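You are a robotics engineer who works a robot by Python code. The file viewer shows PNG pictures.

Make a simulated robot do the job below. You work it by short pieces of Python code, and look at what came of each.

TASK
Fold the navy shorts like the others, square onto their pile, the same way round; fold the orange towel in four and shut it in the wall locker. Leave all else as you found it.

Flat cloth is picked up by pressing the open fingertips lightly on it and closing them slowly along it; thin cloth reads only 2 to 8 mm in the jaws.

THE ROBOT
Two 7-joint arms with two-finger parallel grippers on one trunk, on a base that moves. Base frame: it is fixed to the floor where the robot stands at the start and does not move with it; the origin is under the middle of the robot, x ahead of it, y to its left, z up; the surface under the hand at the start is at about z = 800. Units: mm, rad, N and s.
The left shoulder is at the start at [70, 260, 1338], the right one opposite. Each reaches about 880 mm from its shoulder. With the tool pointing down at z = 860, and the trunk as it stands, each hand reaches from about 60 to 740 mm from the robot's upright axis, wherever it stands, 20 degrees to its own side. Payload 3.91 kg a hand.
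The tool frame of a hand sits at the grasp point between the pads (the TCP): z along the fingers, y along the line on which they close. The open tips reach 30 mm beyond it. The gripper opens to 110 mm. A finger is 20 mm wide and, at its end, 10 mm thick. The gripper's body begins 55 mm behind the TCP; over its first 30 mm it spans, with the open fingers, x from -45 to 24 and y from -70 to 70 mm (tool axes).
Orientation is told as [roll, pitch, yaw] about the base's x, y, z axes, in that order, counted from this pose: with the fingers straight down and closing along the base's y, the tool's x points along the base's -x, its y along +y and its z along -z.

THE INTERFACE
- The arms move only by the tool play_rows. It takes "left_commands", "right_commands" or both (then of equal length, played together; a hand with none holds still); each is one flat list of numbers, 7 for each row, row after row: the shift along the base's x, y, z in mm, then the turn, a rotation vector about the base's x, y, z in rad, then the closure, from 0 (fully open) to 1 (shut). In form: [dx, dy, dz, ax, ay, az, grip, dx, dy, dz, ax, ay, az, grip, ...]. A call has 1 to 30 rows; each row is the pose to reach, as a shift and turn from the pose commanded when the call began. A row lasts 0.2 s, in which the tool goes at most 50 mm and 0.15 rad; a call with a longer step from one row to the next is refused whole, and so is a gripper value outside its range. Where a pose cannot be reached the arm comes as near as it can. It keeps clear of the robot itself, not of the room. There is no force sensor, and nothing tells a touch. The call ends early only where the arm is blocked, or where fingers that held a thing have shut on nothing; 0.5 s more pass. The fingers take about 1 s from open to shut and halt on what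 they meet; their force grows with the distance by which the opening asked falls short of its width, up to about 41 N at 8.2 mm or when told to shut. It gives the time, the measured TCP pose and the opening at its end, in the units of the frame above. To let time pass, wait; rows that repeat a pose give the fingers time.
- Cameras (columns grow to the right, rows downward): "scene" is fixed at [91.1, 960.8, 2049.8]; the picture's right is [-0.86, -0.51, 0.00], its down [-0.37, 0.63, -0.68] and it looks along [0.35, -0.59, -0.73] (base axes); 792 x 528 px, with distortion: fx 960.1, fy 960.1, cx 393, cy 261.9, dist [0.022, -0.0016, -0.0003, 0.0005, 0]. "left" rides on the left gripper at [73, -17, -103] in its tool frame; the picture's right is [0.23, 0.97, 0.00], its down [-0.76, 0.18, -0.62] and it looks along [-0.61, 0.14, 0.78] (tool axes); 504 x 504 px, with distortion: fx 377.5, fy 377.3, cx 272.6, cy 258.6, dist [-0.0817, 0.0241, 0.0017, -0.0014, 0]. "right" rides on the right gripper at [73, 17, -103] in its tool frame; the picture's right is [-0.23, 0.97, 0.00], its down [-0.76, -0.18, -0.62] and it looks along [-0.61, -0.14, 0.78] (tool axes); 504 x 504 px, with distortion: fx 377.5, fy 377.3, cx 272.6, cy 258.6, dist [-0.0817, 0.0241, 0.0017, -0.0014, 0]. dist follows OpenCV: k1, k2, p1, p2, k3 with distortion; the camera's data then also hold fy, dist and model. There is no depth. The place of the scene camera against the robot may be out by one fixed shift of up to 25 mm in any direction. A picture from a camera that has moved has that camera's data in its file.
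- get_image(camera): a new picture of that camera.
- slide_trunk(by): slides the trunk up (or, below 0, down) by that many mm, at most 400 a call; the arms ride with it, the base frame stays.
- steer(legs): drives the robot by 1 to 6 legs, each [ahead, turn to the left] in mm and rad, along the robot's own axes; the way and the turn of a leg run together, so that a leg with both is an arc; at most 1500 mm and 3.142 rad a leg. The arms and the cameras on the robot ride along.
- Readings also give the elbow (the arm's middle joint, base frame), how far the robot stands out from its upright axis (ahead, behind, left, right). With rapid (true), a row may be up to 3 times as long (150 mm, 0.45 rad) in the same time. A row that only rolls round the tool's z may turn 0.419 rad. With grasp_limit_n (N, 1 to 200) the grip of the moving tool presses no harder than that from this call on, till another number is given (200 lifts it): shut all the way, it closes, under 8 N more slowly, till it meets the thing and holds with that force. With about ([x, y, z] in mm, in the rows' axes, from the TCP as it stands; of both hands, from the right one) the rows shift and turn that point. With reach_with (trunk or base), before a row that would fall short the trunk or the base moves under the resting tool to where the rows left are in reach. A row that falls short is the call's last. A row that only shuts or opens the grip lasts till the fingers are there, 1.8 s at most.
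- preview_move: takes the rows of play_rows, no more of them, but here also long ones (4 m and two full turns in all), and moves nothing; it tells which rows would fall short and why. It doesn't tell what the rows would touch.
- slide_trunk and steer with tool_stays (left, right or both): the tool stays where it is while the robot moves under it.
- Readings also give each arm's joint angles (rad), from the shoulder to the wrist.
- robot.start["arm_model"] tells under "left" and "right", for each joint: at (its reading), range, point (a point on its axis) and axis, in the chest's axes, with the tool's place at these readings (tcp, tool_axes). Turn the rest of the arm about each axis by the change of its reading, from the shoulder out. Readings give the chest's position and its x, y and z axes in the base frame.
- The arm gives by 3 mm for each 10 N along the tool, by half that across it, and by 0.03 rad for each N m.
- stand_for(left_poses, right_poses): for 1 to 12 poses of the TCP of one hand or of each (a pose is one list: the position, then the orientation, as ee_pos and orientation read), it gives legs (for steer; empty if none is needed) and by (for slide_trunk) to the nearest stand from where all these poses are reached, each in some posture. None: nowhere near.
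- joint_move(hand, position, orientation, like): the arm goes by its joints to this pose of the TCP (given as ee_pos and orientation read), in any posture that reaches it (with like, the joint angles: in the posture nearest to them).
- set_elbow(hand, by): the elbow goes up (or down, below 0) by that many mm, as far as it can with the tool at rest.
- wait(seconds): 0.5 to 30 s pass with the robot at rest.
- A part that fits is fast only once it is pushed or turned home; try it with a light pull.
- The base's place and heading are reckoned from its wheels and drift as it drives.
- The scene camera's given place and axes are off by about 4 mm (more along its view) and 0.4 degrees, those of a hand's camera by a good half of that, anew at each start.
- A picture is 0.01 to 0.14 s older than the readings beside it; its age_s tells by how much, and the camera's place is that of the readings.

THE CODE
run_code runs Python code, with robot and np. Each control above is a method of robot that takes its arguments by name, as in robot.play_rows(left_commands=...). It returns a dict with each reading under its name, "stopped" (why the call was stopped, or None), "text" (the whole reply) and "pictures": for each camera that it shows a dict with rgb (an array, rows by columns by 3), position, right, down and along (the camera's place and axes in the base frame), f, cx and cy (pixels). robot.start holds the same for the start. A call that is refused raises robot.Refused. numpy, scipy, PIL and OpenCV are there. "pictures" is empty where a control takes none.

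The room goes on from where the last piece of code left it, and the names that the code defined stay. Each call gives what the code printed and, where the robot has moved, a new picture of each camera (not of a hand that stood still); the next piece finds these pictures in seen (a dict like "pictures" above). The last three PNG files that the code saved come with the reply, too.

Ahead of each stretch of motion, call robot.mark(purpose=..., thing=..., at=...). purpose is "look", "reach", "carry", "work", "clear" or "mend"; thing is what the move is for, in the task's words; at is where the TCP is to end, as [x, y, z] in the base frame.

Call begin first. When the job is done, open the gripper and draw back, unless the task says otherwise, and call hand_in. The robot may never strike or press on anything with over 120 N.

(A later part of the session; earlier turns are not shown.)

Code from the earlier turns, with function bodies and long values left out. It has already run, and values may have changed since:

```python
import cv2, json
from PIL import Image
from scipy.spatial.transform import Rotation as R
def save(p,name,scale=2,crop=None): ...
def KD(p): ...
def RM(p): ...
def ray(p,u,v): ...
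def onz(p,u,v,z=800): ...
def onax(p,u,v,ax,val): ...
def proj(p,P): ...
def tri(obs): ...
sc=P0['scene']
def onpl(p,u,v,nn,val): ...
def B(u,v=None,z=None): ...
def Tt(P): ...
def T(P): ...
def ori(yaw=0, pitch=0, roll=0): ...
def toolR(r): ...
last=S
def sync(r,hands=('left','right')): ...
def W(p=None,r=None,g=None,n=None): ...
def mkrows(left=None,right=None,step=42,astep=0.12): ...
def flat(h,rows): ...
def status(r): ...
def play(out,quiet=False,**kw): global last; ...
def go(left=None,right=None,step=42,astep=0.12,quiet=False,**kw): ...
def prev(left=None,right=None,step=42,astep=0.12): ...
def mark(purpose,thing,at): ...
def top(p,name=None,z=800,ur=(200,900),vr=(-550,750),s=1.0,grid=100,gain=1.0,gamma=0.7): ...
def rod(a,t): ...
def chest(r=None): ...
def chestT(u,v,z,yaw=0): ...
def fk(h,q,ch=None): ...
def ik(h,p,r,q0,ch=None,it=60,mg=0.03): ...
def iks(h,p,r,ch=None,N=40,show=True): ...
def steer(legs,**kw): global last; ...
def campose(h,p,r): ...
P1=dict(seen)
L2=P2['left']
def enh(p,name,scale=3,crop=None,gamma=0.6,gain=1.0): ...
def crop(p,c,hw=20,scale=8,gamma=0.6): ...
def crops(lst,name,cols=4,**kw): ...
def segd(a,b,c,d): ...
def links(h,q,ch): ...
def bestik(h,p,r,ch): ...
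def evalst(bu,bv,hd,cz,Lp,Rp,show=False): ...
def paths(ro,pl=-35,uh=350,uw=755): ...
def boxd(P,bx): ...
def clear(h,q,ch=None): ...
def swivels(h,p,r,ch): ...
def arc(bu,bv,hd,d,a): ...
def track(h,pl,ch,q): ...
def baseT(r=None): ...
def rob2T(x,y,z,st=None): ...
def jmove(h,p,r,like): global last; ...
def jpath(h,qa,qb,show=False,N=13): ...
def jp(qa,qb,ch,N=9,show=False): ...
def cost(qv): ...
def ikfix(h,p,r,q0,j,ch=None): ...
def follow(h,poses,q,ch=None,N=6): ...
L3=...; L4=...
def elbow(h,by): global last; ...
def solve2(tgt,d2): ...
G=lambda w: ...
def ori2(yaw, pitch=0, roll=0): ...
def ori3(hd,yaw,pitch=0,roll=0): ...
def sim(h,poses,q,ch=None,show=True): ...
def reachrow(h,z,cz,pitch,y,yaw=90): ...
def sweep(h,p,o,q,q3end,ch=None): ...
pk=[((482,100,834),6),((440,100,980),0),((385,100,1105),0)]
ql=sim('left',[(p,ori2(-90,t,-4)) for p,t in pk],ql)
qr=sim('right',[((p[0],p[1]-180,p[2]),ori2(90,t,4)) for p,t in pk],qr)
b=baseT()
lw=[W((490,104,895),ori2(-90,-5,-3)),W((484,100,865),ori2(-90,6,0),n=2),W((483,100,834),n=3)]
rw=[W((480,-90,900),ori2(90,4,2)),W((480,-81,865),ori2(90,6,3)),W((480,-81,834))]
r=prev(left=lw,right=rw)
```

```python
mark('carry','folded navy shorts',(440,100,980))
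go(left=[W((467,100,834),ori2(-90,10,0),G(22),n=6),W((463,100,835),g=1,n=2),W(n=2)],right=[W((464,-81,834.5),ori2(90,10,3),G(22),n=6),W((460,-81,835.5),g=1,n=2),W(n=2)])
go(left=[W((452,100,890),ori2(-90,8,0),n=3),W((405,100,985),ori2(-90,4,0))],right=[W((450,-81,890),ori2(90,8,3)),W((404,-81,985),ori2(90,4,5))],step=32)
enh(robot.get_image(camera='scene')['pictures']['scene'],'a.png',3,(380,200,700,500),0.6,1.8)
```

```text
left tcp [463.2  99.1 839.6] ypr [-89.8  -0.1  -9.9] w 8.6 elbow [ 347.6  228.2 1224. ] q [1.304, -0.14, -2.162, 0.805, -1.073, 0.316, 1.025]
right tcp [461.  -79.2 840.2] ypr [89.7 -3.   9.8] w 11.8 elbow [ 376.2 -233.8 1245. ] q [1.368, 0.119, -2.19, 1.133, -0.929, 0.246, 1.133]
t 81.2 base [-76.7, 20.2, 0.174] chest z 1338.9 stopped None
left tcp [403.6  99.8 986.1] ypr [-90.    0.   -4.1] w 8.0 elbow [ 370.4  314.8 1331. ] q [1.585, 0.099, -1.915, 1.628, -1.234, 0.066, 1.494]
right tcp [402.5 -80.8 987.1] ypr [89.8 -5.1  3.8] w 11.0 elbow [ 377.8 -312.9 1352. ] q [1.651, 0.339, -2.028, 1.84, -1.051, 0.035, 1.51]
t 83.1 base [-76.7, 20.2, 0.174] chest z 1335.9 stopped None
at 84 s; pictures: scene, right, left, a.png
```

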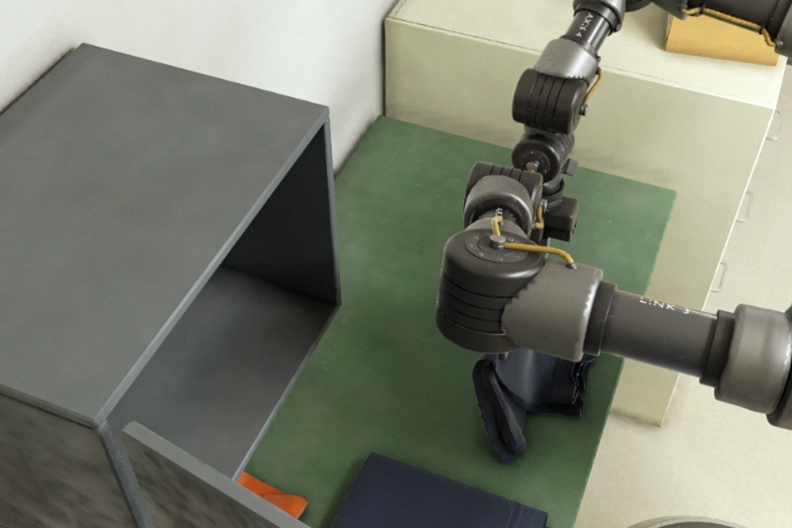

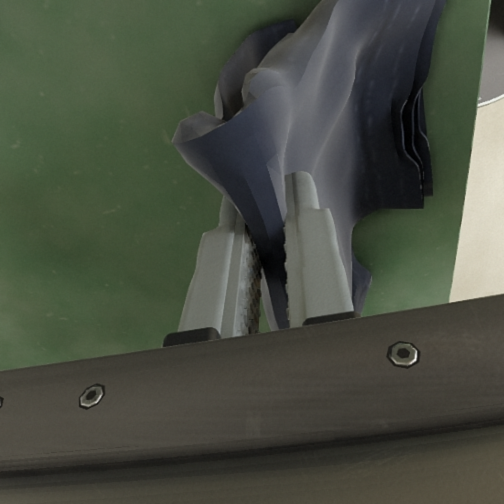

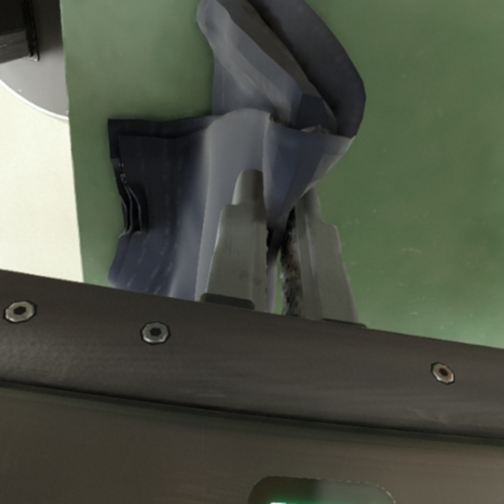

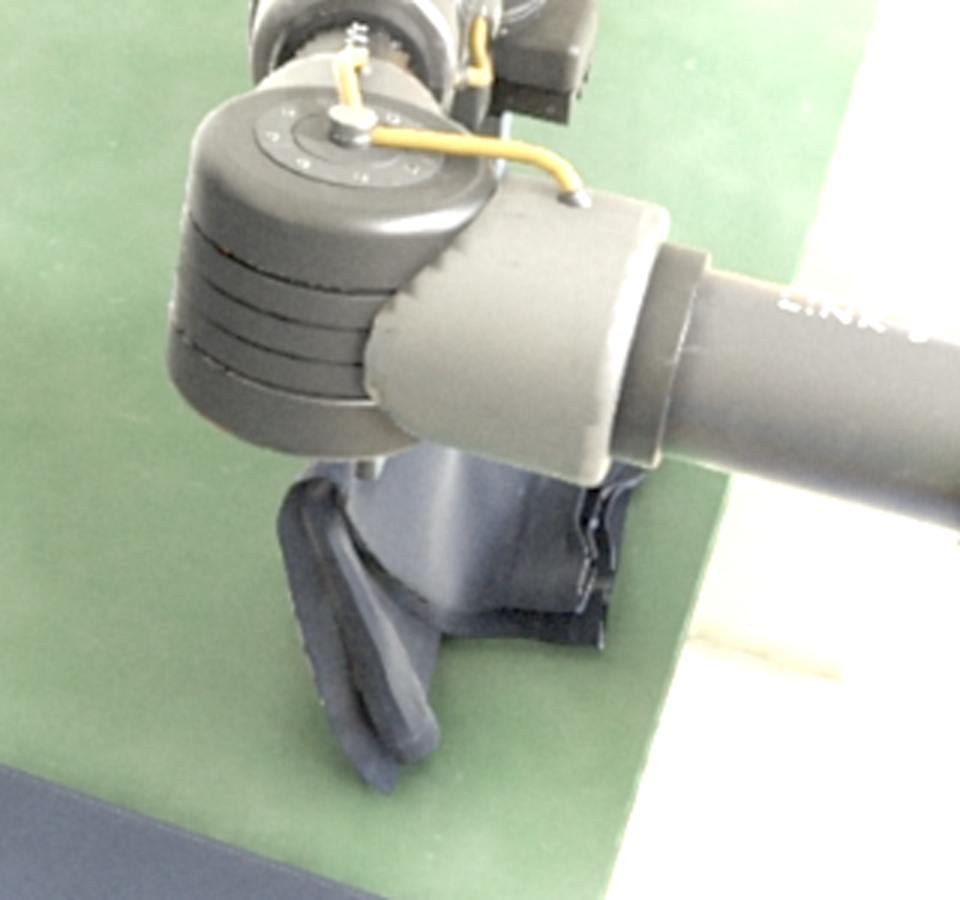

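```python
lw=[W((375,100,1112),ori2(-90,0,0))]; rw=[W((374,-81,1112),ori2(90,0,6))]
r=prev(left=lw,right=rw)
if 'every row' in r['text']:
    mark('carry','folded navy shorts',(255,468,1110))
    go(left=lw,right=rw,quiet=True)
    SA=robot.get_image(camera='scene')['pictures']['scene']; LA_=robot.get_image(camera='left')['pictures']['left']
    r=steer([[30,float(np.radians(36))]]); print(clear('left',last['left_joint angles']),clear('right',last['right_joint angles']))
    lw=[W((262,468,1112),ori2(-90,0,3))]; rw=[W((261,287,1112),ori2(90,0,10))]
    r=prev(left=lw,right=rw,step=25,astep=0.09)
    enh(SA,'a.png',3,(380,200,700,500),0.6,1.8)
```

```text
4 rows; every row is in reach
left tcp [ 277.7  357.5 1112.1] ypr [-54.    0.1  -0.1] w 7.8 elbow [ 126.7  528.2 1451. ] q [1.894, 0.127, -1.874, 1.932, -1.215, 0.211, 1.758]
right tcp [ 383.5  211.4 1112.5] ypr [ 1.262e+02 -6.000e+00 -1.000e-01] w 10.0 elbow [ 519.   -3. 1445.] q [1.895, 0.4, -1.892, 2.122, -1.15, 0.136, 1.745]
t 88.8 base [-46.9, 36.0, 0.805] chest z 1338.9 stopped None
base T [-41.2  42.4   0. ] 37.81521447863433
(290, 187) (183, 461)
8 rows; every row is in reach
at 90 s; pictures: scene, right, left, a.png
```

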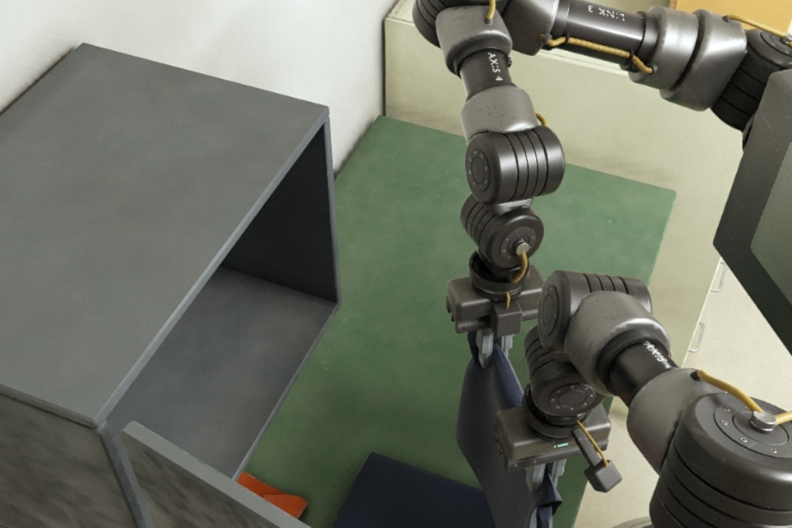

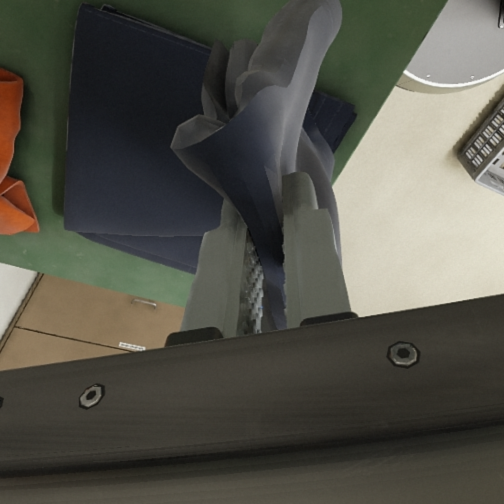

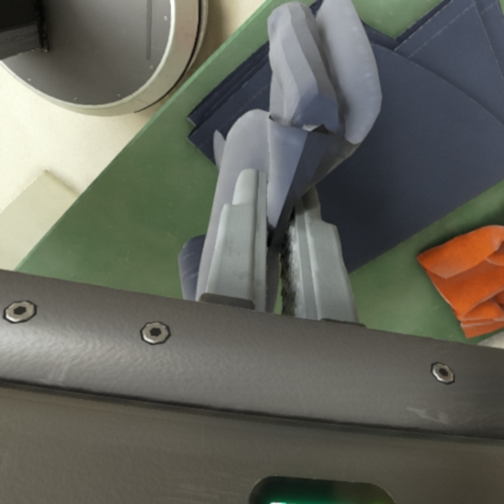

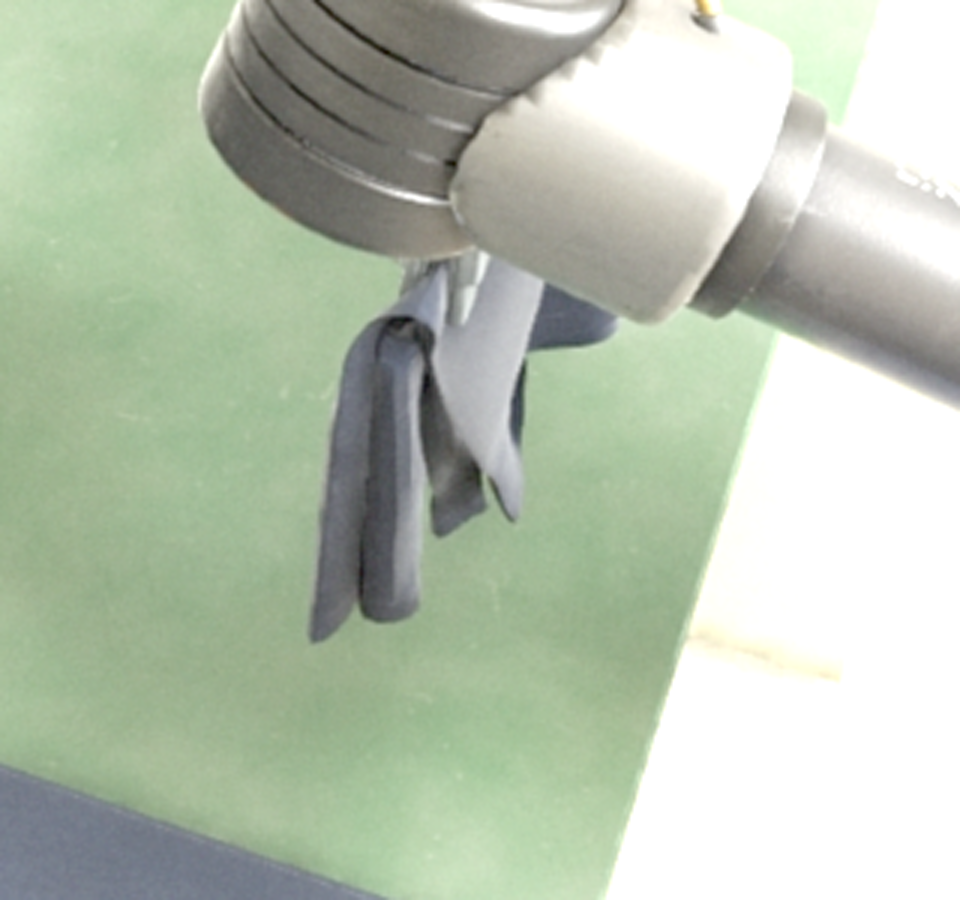

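```python
P13=dict(seen)
a=top(P13['right'],z=828,ur=(200,650),vr=(180,620),s=1.7,grid=50,gain=1.6)
b_=top(P13['left'],z=828,ur=(200,650),vr=(180,620),s=1.7,grid=50,gain=1.3)
Image.fromarray(np.hstack([b_,a])).save('a.png')
print([T(x) if i==0 else x for i,x in enumerate(tri([(P13['right'],64,229),(L2,244,283),(L3,229,165)]))])
```

```text
[array([535.8, 514.3, 831.1]), [5.524094106595951, 3.082393458842216, 2.802947111135582]]
at 90 s; pictures: a.png
```

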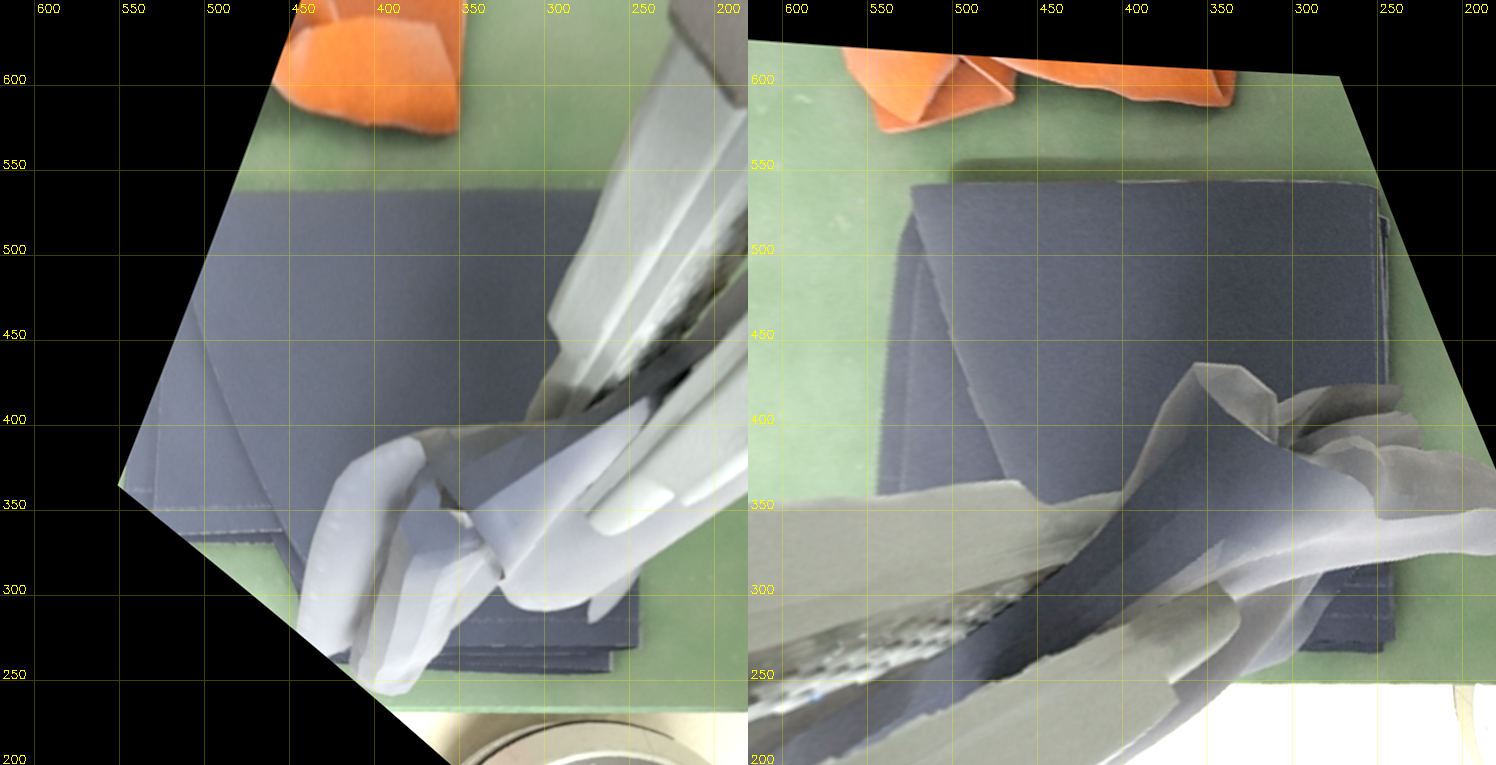

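```python
def both(pts,vl=467.5,vr=284,rl=3,rr=10):
    return [W((u,vl,z),ori2(-90,t,rl)) for u,z,t in pts],[W((u-1,vr,z),ori2(90,t,rr)) for u,z,t in pts]
lw,rw=both([(245,1112,0),(258,1070,0),(330,1003,-4)])
r=prev(left=lw,right=rw,step=28,astep=0.09)
if 'every row' in r['text']:
    mark('carry','folded navy shorts',(330,467,1003))
    go(left=lw,right=rw,step=28,astep=0.09); print(clear('left',last['left_joint angles']),clear('right',last['right_joint angles']))
```

```text
14 rows; every row is in reach
left tcp [ 330.3  467.9 1003. ] ypr [-90.2   2.7   3.8] w 7.8 elbow [ 125.2  552.7 1375. ] q [1.707, 0.175, -2.094, 1.562, -1.052, 0.058, 0.721]
right tcp [ 328.6  286.1 1003.1] ypr [ 90.8 -10.2  -3.9] w 10.0 elbow [ 477.3  106.1 1360. ] q [1.66, 0.098, -1.979, 1.965, -1.112, -0.251, 2.482]
t 93.4 base [-46.9, 36.0, 0.803] chest z 1339.0 stopped None
(248, 163) (170, 414)
at 94 s; pictures: scene, right, left
```

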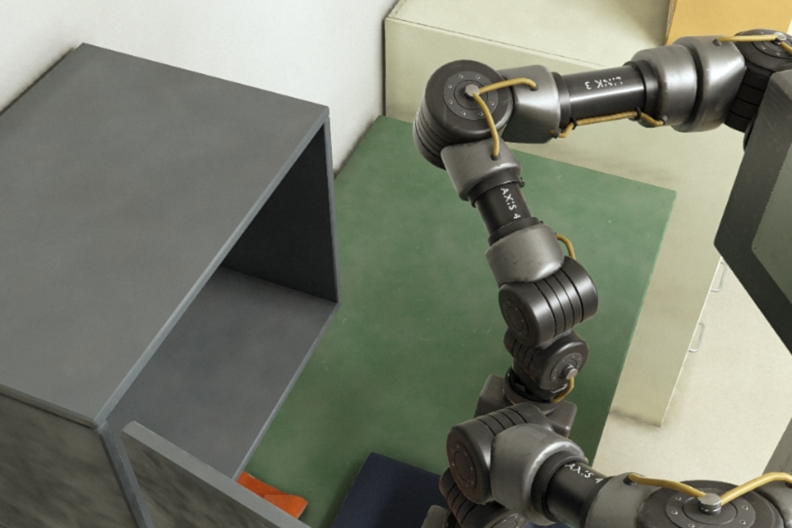

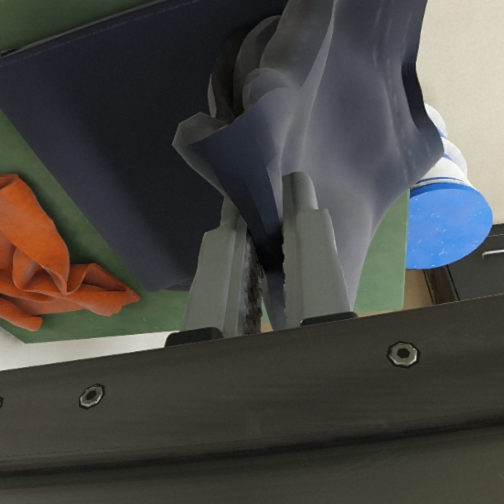

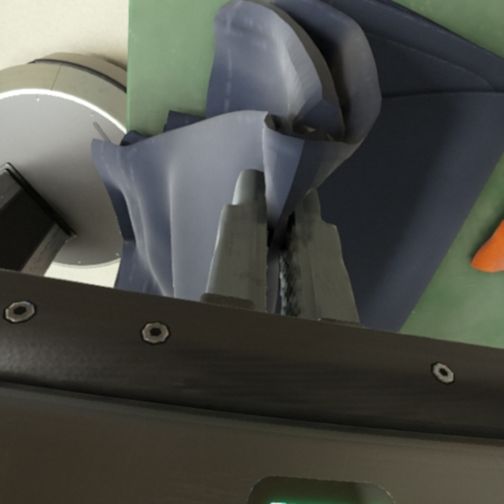

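```python
lw,rw=both([(415,935,-10),(476,885,-16)])
r=prev(left=lw,right=rw,step=25,astep=0.09)
if 'every row' in r['text']:
    mark('carry','folded navy shorts',(476,467,885))
    go(left=lw,right=rw,step=25,astep=0.09); print(clear('left',last['left_joint angles']),clear('right',last['right_joint angles']))
def pics(*cams): return [robot.get_image(camera=c)['pictures'][c] for c in cams]
l_,r_=pics('left','right')
a=top(r_,z=830,ur=(200,650),vr=(180,620),s=1.7,grid=50,gain=1.6)
b_=top(l_,z=830,ur=(200,650),vr=(180,620),s=1.7,grid=50,gain=1.3)
Image.fromarray(np.hstack([b_,a])).save('a.png')
```

```text
9 rows; every row is in reach
left tcp [475.7 467.4 885.6] ypr [-89.3   2.9  15.8] w 7.6 elbow [ 189.6  440.2 1247. ] q [1.37, -0.173, -2.229, 0.665, -0.759, 0.185, 0.41]
right tcp [474.3 285.7 886.5] ypr [ 92.5  -9.7 -15.8] w 10.0 elbow [ 493.9   74.4 1282. ] q [1.464, 0.185, -2.171, 1.534, -0.902, -0.401, 1.986]
t 95.9 base [-46.9, 36.0, 0.805] chest z 1338.8 stopped None
(163, 226) (130, 413)
at 96 s; pictures: scene, right, left, a.png
```

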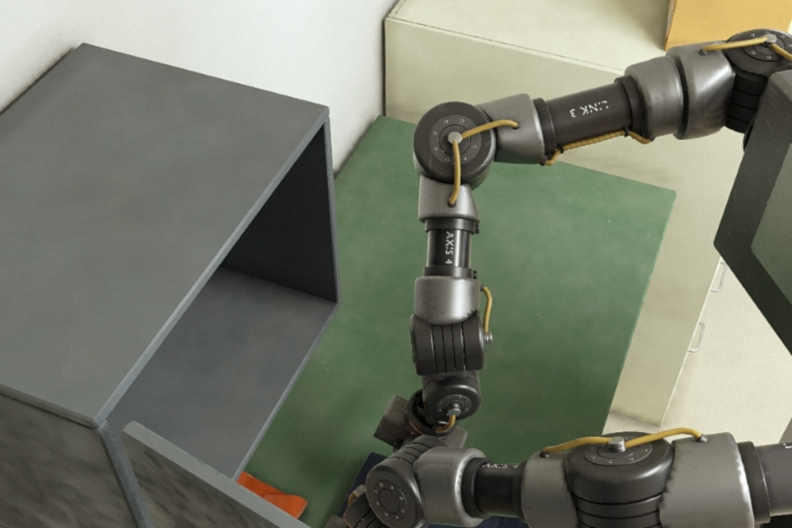

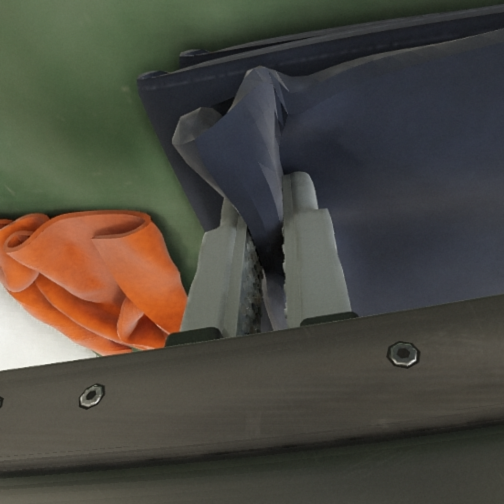

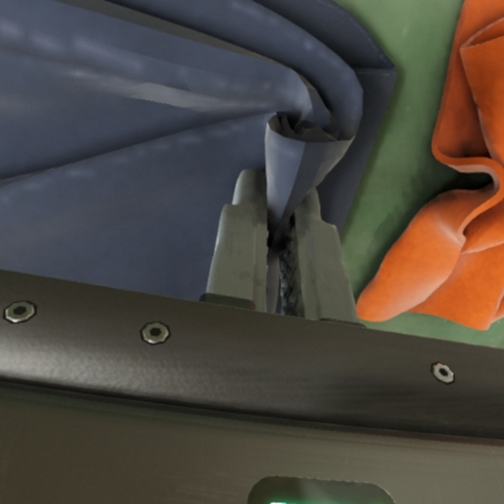

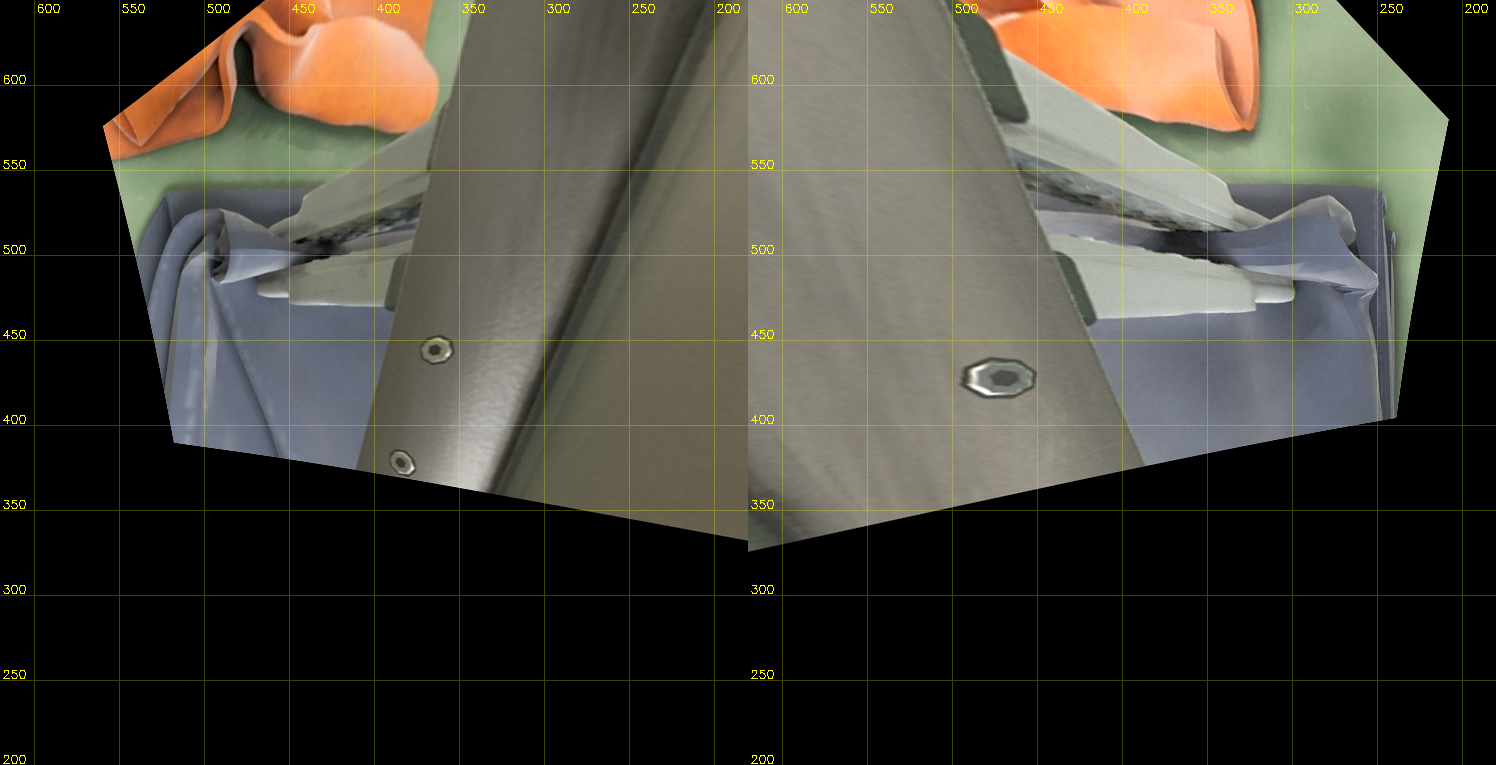

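```python
lw,rw=both([(488,869,-17),(510,878,-20),(492,925,-22)])
for w in (lw,rw): w[0]['n']=3; w[1]['g']=G(56); w[1]['n']=5; w[2]['n']=3
r=prev(left=lw,right=rw,step=25,astep=0.09)
if 'every row' in r['text']:
    mark('carry','folded navy shorts',(488,467,869))
    go(left=lw[:1],right=rw[:1],step=25,astep=0.09)
    mark('clear','folded navy shorts',(492,467,925))
    go(left=lw[1:],right=rw[1:],step=25,astep=0.09); print(clear('left',last['left_joint angles']),clear('right',last['right_joint angles']))
l_,r_=pics('left','right')
a=top(r_,z=840,ur=(200,650),vr=(180,620),s=1.7,grid=50,gain=1.6)
b_=top(l_,z=840,ur=(200,650),vr=(180,620),s=1.7,grid=50,gain=1.3)
Image.fromarray(np.hstack([b_,a])).save('a.png')
```

```text
11 rows; every row is in reach
left tcp [483.3 467.6 874.8] ypr [-89.1   2.7  17. ] w 7.8 elbow [ 193.6  412.4 1224. ] q [1.304, -0.243, -2.286, 0.469, -0.723, 0.279, 0.375]
right tcp [481.1 286.1 877. ] ypr [ 92.7  -9.7 -17. ] w 10.4 elbow [ 492.9   74.6 1272. ] q [1.44, 0.182, -2.183, 1.482, -0.876, -0.408, 1.944]
t 97.2 base [-47.0, 35.9, 0.805] chest z 1339.1 stopped None
left tcp [490.1 468.5 924.4] ypr [-88.8   2.5  21.9] w 56.0 elbow [ 170.9  478.3 1249. ] q [1.349, -0.045, -1.833, 0.794, -0.873, -0.112, 0.204]
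right tcp [489.5 285.4 925.2] ypr [ 93.5  -9.4 -22.1] w 56.4 elbow [ 497.9   73.8 1302. ] q [1.517, 0.194, -2.126, 1.606, -1.033, -0.49, 2.046]
t 100.4 base [-46.9, 36.0, 0.805] chest z 1339.1 stopped None
(157, 208) (133, 409)
at 100 s; pictures: scene, right, left, a.png
```

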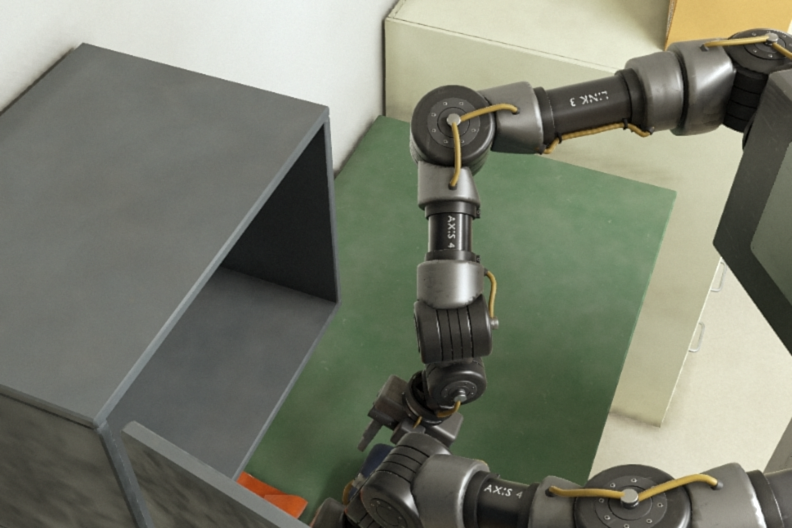

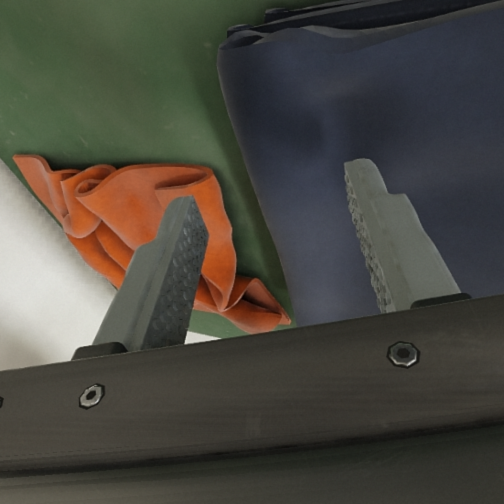

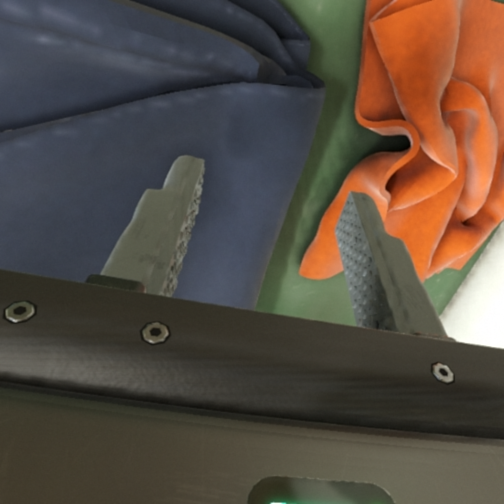

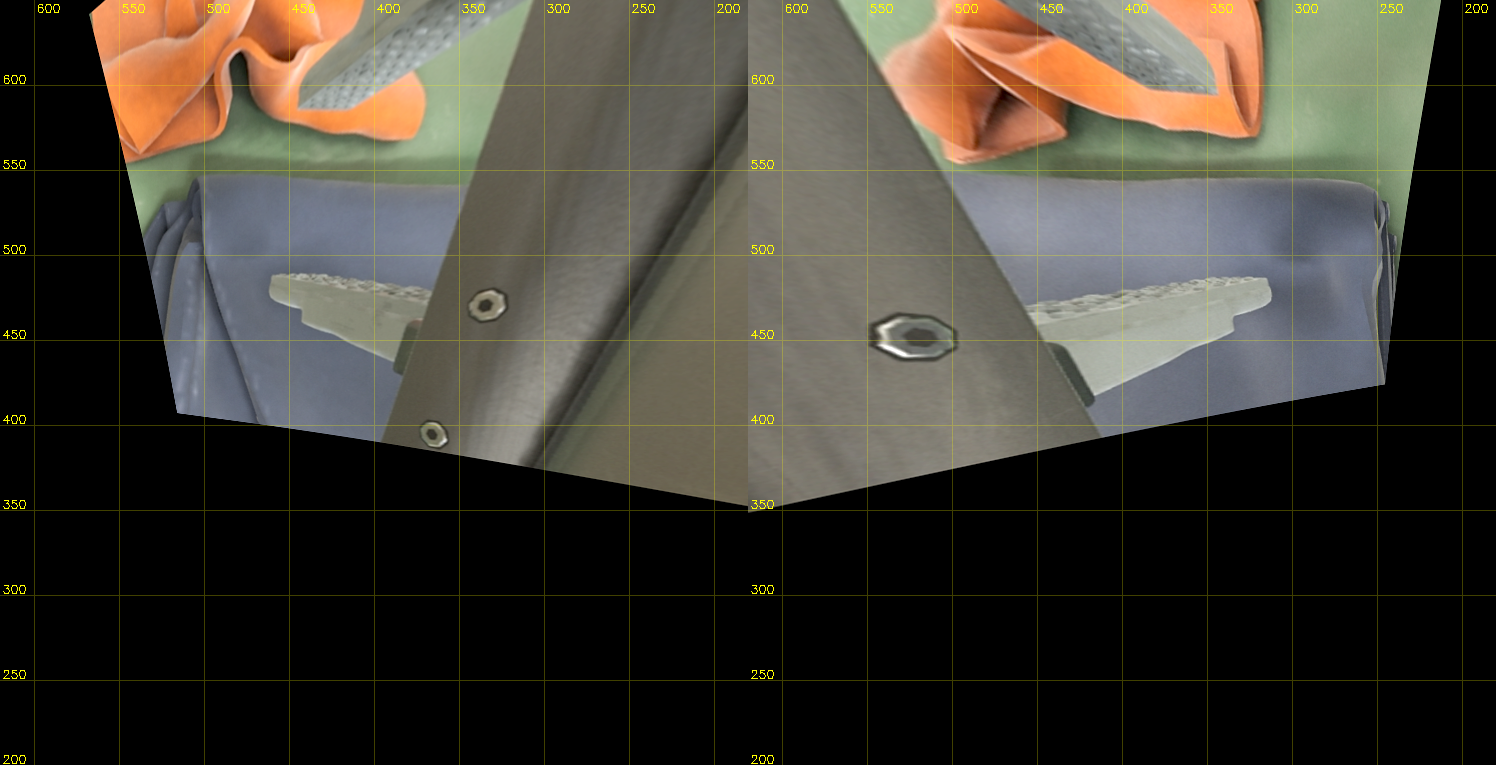

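```python
P14=dict(left=l_,right=r_)
def rot(p,crop,scale,k,gamma=0.9):
    im=(np.clip(np.asarray(p['rgb'])/255.,0,1)**gamma*255).astype(np.uint8)[crop[1]:crop[3],crop[0]:crop[2]]
    return np.ascontiguousarray(np.rot90(cv2.resize(im,None,fx=scale,fy=scale,interpolation=cv2.INTER_CUBIC),k))
Image.fromarray(rot(l_,(280,0,504,310),4,1)).save('a.png')
Image.fromarray(rot(r_,(0,130,310,345),4,0,0.7)).save('b.png')
Image.fromarray(rot(L4,(0,0,260,170),5,2)).save('c.png')
```

```text
at 100 s; pictures: a.png, b.png, c.png
```

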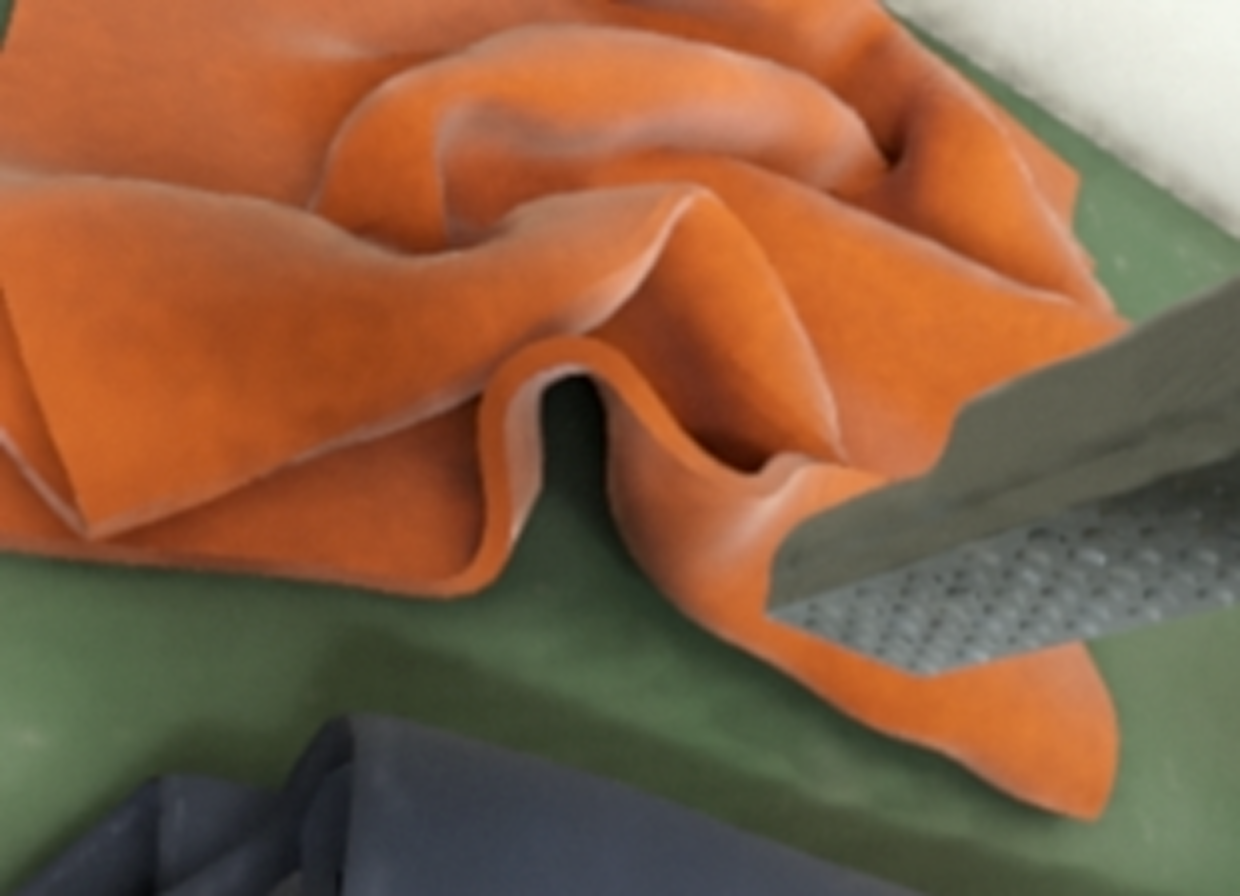

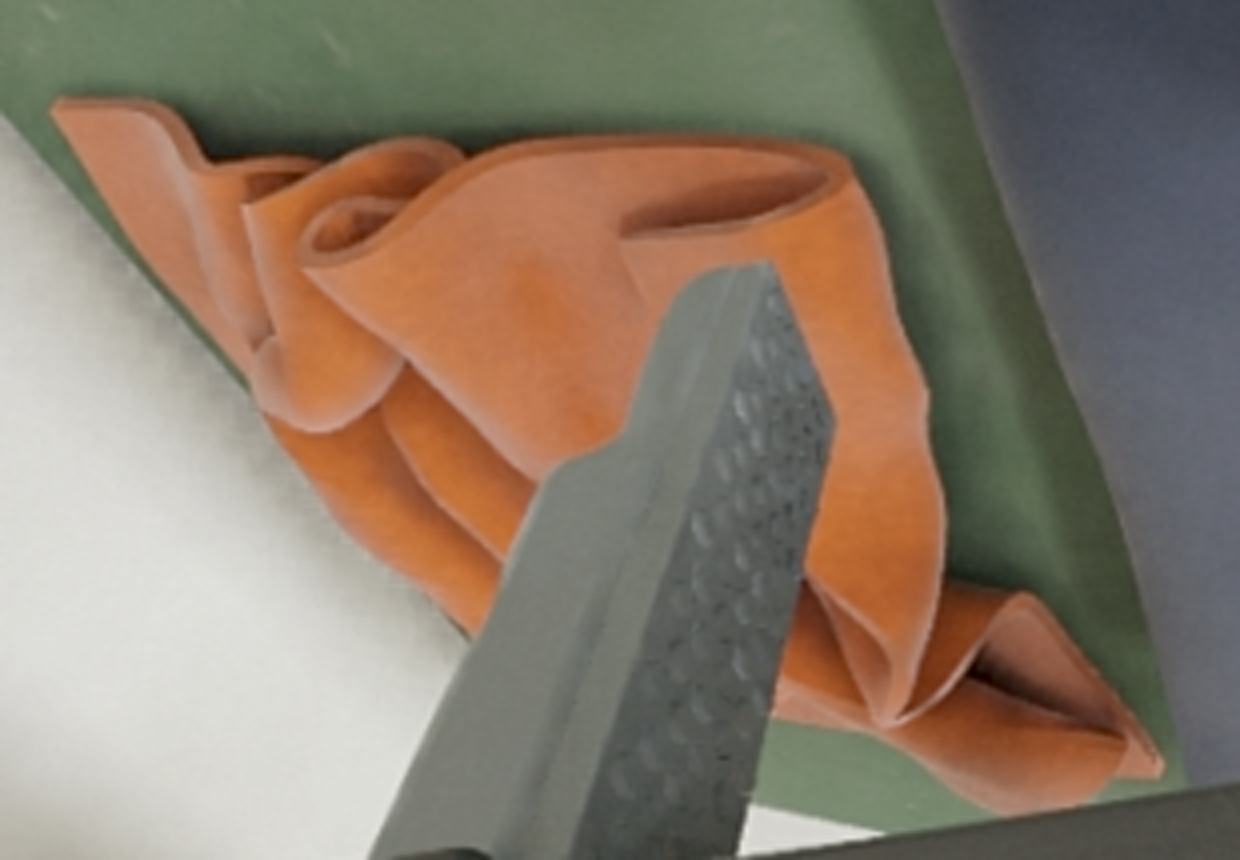

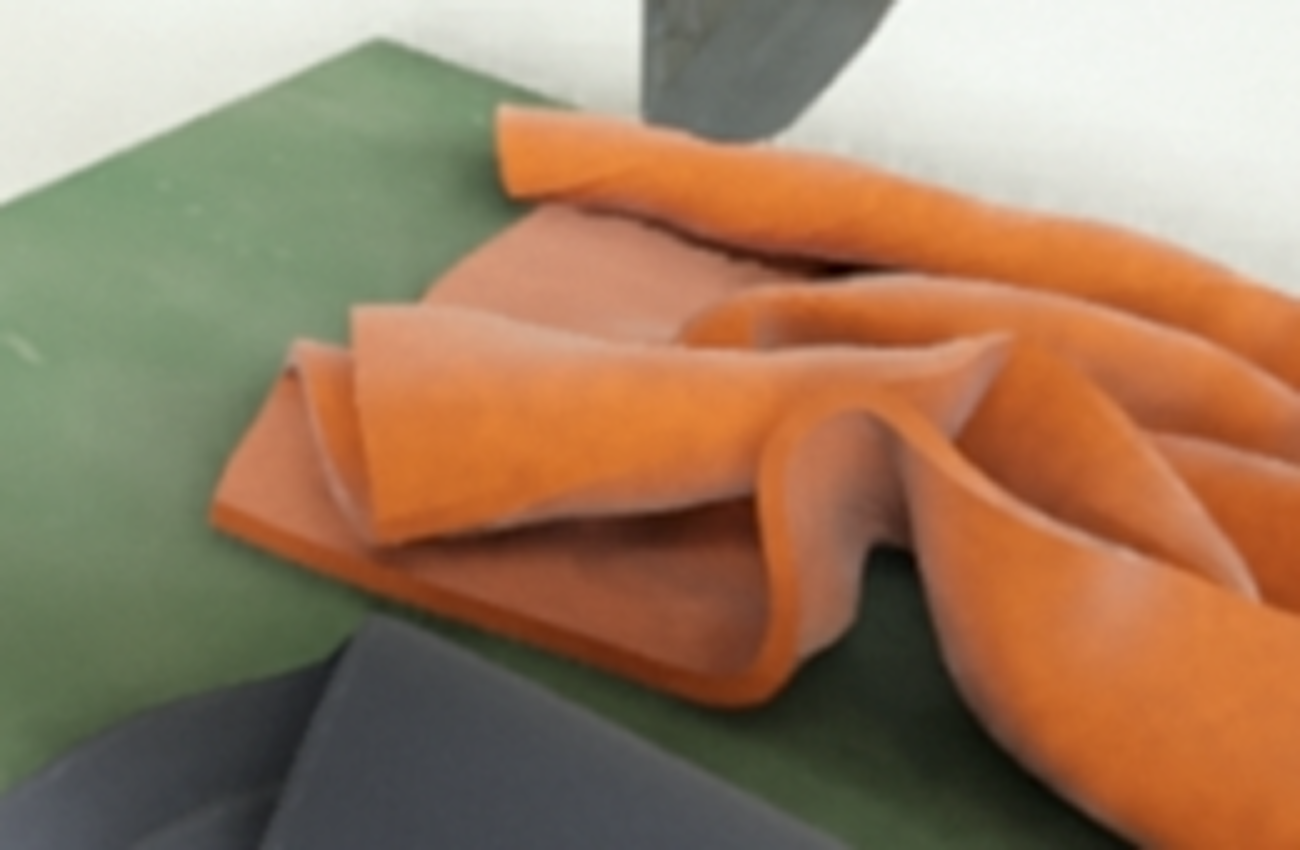

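```python
def tt(obs):
    X,e=tri(obs); return T(X).tolist(),np.round(e,1).tolist()
crops([(L4,(217,68)),(L3,(244,186)),(P14['right'],(290,322)),(P13['right'],(39,231)),
       (L4,(185,61)),(L3,(222,183)),(P14['left'],(369,22)),(P14['right'],(281,315)),
       (P14['right'],(155,190)),(L2,(121,288)),(P14['right'],(13,156)),(P1['left'],(416,298))],'a.png',gamma=0.9)
print('NL corner',tt([(L4,217,68),(L3,244,186),(P14['right'],290,322),(P13['right'],39,231)]))
print('NL old only',tt([(L4,217,68),(L3,244,186),(L2,253,299)]),'new only',tt([(P14['right'],290,322),(P13['right'],39,231)]))
print('Z tip',tt([(L4,185,61),(L3,222,183),(P14['left'],369,22),(P14['right'],281,315)]))
for z in (815,825,835,845): print(z,T(onz(P14['right'],155,190,z)),T(onz(sc,265,495,z)))
```

```text
NL corner ([577.1, 556.3, 808.9], [1.6, 2.7, 0.9, 3.5])
NL old only ([571.2, 552.2, 810.8], [1.3, 0.6, 1.7]) new only ([580.8, 564.9, 805.2], [0.7, 0.7])
Z tip ([580.9, 532.9, 813.2], [2.3, 4.5, 5.5, 2.4])
815 [653.9 363.4 815. ] [660.8 363.4 815. ]
825 [642.4 354.3 825. ] [657.3 368.1 825. ]
835 [630.9 345.3 835. ] [653.9 372.7 835. ]
845 [619.4 336.2 845. ] [650.4 377.4 845. ]
at 100 s; pictures: a.png
```

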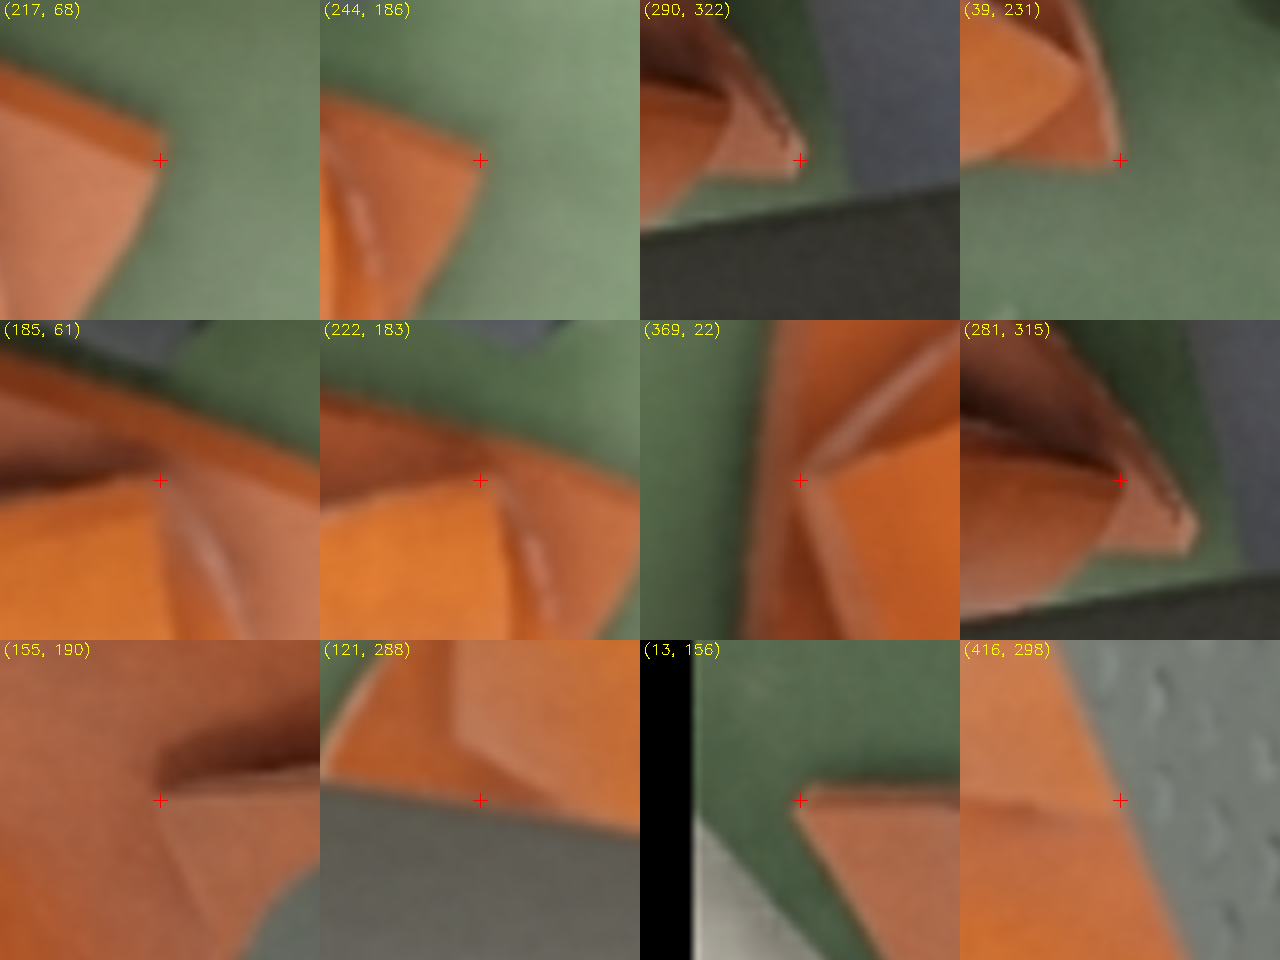

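```python
LOCK=(np.array([562,240,1140]),np.array([870,660,1470]))
ql=np.array(last['left_joint angles']); qr=np.array(last['right_joint angles'])
b=baseT()
for d,a in ((125,0),(110,4)):
    Gs=arc(*b,d,a); ch=chestT(Gs[0],Gs[1],1338,Gs[2]); print('G',np.round(Gs))
    def back(p,o):  # pose now that rides to p,o
        Rg=R.from_euler('z',np.radians(b[2]-Gs[2])); P=Rg.apply(B(p)-B(Gs[0],Gs[1],0))+B(b[0],b[1],0); return tuple(Tt(P)),Rg*o
    pl=((555,560,925),ori(0,-36)); pr=((585,330,925),ori(25,-45))
    q1=sim('left',[back(*pl)],ql); q2=sim('right',[back(*pr)],qr)
    sim('left',[pl,((575,555,870),ori(0,-28)),((582,549,832),ori(0,-26))],q1,ch)
    sim('right',[pr,((620,362,870),ori(20,-42)),((627,368,835),ori(20,-40))],q2,ch)
```

```text
G [ 58. 119.  38.]
   l [456. 483. 925.] [ 1.03  0.26 -1.26  1.21 -0.78 -0.53  1.37] 0 elbow [  68.  545. 1156.] (212, 167)
   r [486. 253. 925.] [ 0.95  0.38 -1.4   1.74 -1.44 -1.36  2.97] 7 elbow [ 477.  -24. 1133.] (157, 462)
   l [555 560 925] [ 1.03  0.27 -1.26  1.21 -0.78 -0.53  1.37] 0 elbow [ 166.  622. 1155.] (132, 78)
   l [575 555 870] [ 1.06  0.07 -1.31  0.8  -0.8  -0.41  1.27] 0 elbow [ 219.  570. 1159.] (121, 98)
   l [582 549 832] [ 1.05 -0.07 -1.35  0.49 -0.73 -0.29  1.15] 0 elbow [ 247.  525. 1157.] (128, 127)
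   r [585 330 925] [ 0.95  0.38 -1.4   1.74 -1.44 -1.36  2.97] 8 elbow [ 576.   53. 1132.] (44, 377)
   r [620 362 870] [ 1.05  0.31 -1.64  1.45 -0.97 -1.17  2.73] 0 elbow [ 578.   84. 1153.] (41, 357)
   r [627 368 835] [ 1.06  0.28 -1.74  1.33 -0.79 -1.06  2.64] 0 elbow [ 572.   94. 1150.] (56, 362)
G [ 43. 113.  42.]
   l [500. 453. 925.] [ 1.07  0.11 -1.27  0.99 -0.76 -0.46  1.26] 0 elbow [ 111.  508. 1165.] (176, 186)
   r [514. 221. 925.] [ 0.93  0.46 -1.36  1.76 -1.44 -1.36  2.97] 7 elbow [ 486.  -54. 1133.] (144, 487)
   l [555 560 925] [ 1.07  0.12 -1.27  1.   -0.76 -0.46  1.27] 0 elbow [ 163.  589. 1164.] (132, 84)
   l [575 555 870] [ 1.12 -0.18 -1.33  0.35 -0.75 -0.23  1.08] 0 elbow [ 235.  503. 1184.] (121, 108)
   l [582 549 832] [ 0.91 -0.35 -0.    0.24  0.   -0.78 -0.49] 5 elbow [ 233.  456. 1146.] (151, 183)
   r [585 330 925] [ 0.93  0.46 -1.36  1.76 -1.44 -1.36  2.97] 7 elbow [ 576.   53. 1133.] (44, 377)
   r [620 362 870] [ 1.03  0.4  -1.6   1.48 -0.96 -1.17  2.72] 0 elbow [ 578.   83. 1153.] (41, 357)
   r [627 368 835] [ 1.04  0.37 -1.7   1.35 -0.78 -1.06  2.63] 0 elbow [ 572.   94. 1150.] (57, 363)
at 100 s; pictures: none, as the robot has not moved
```

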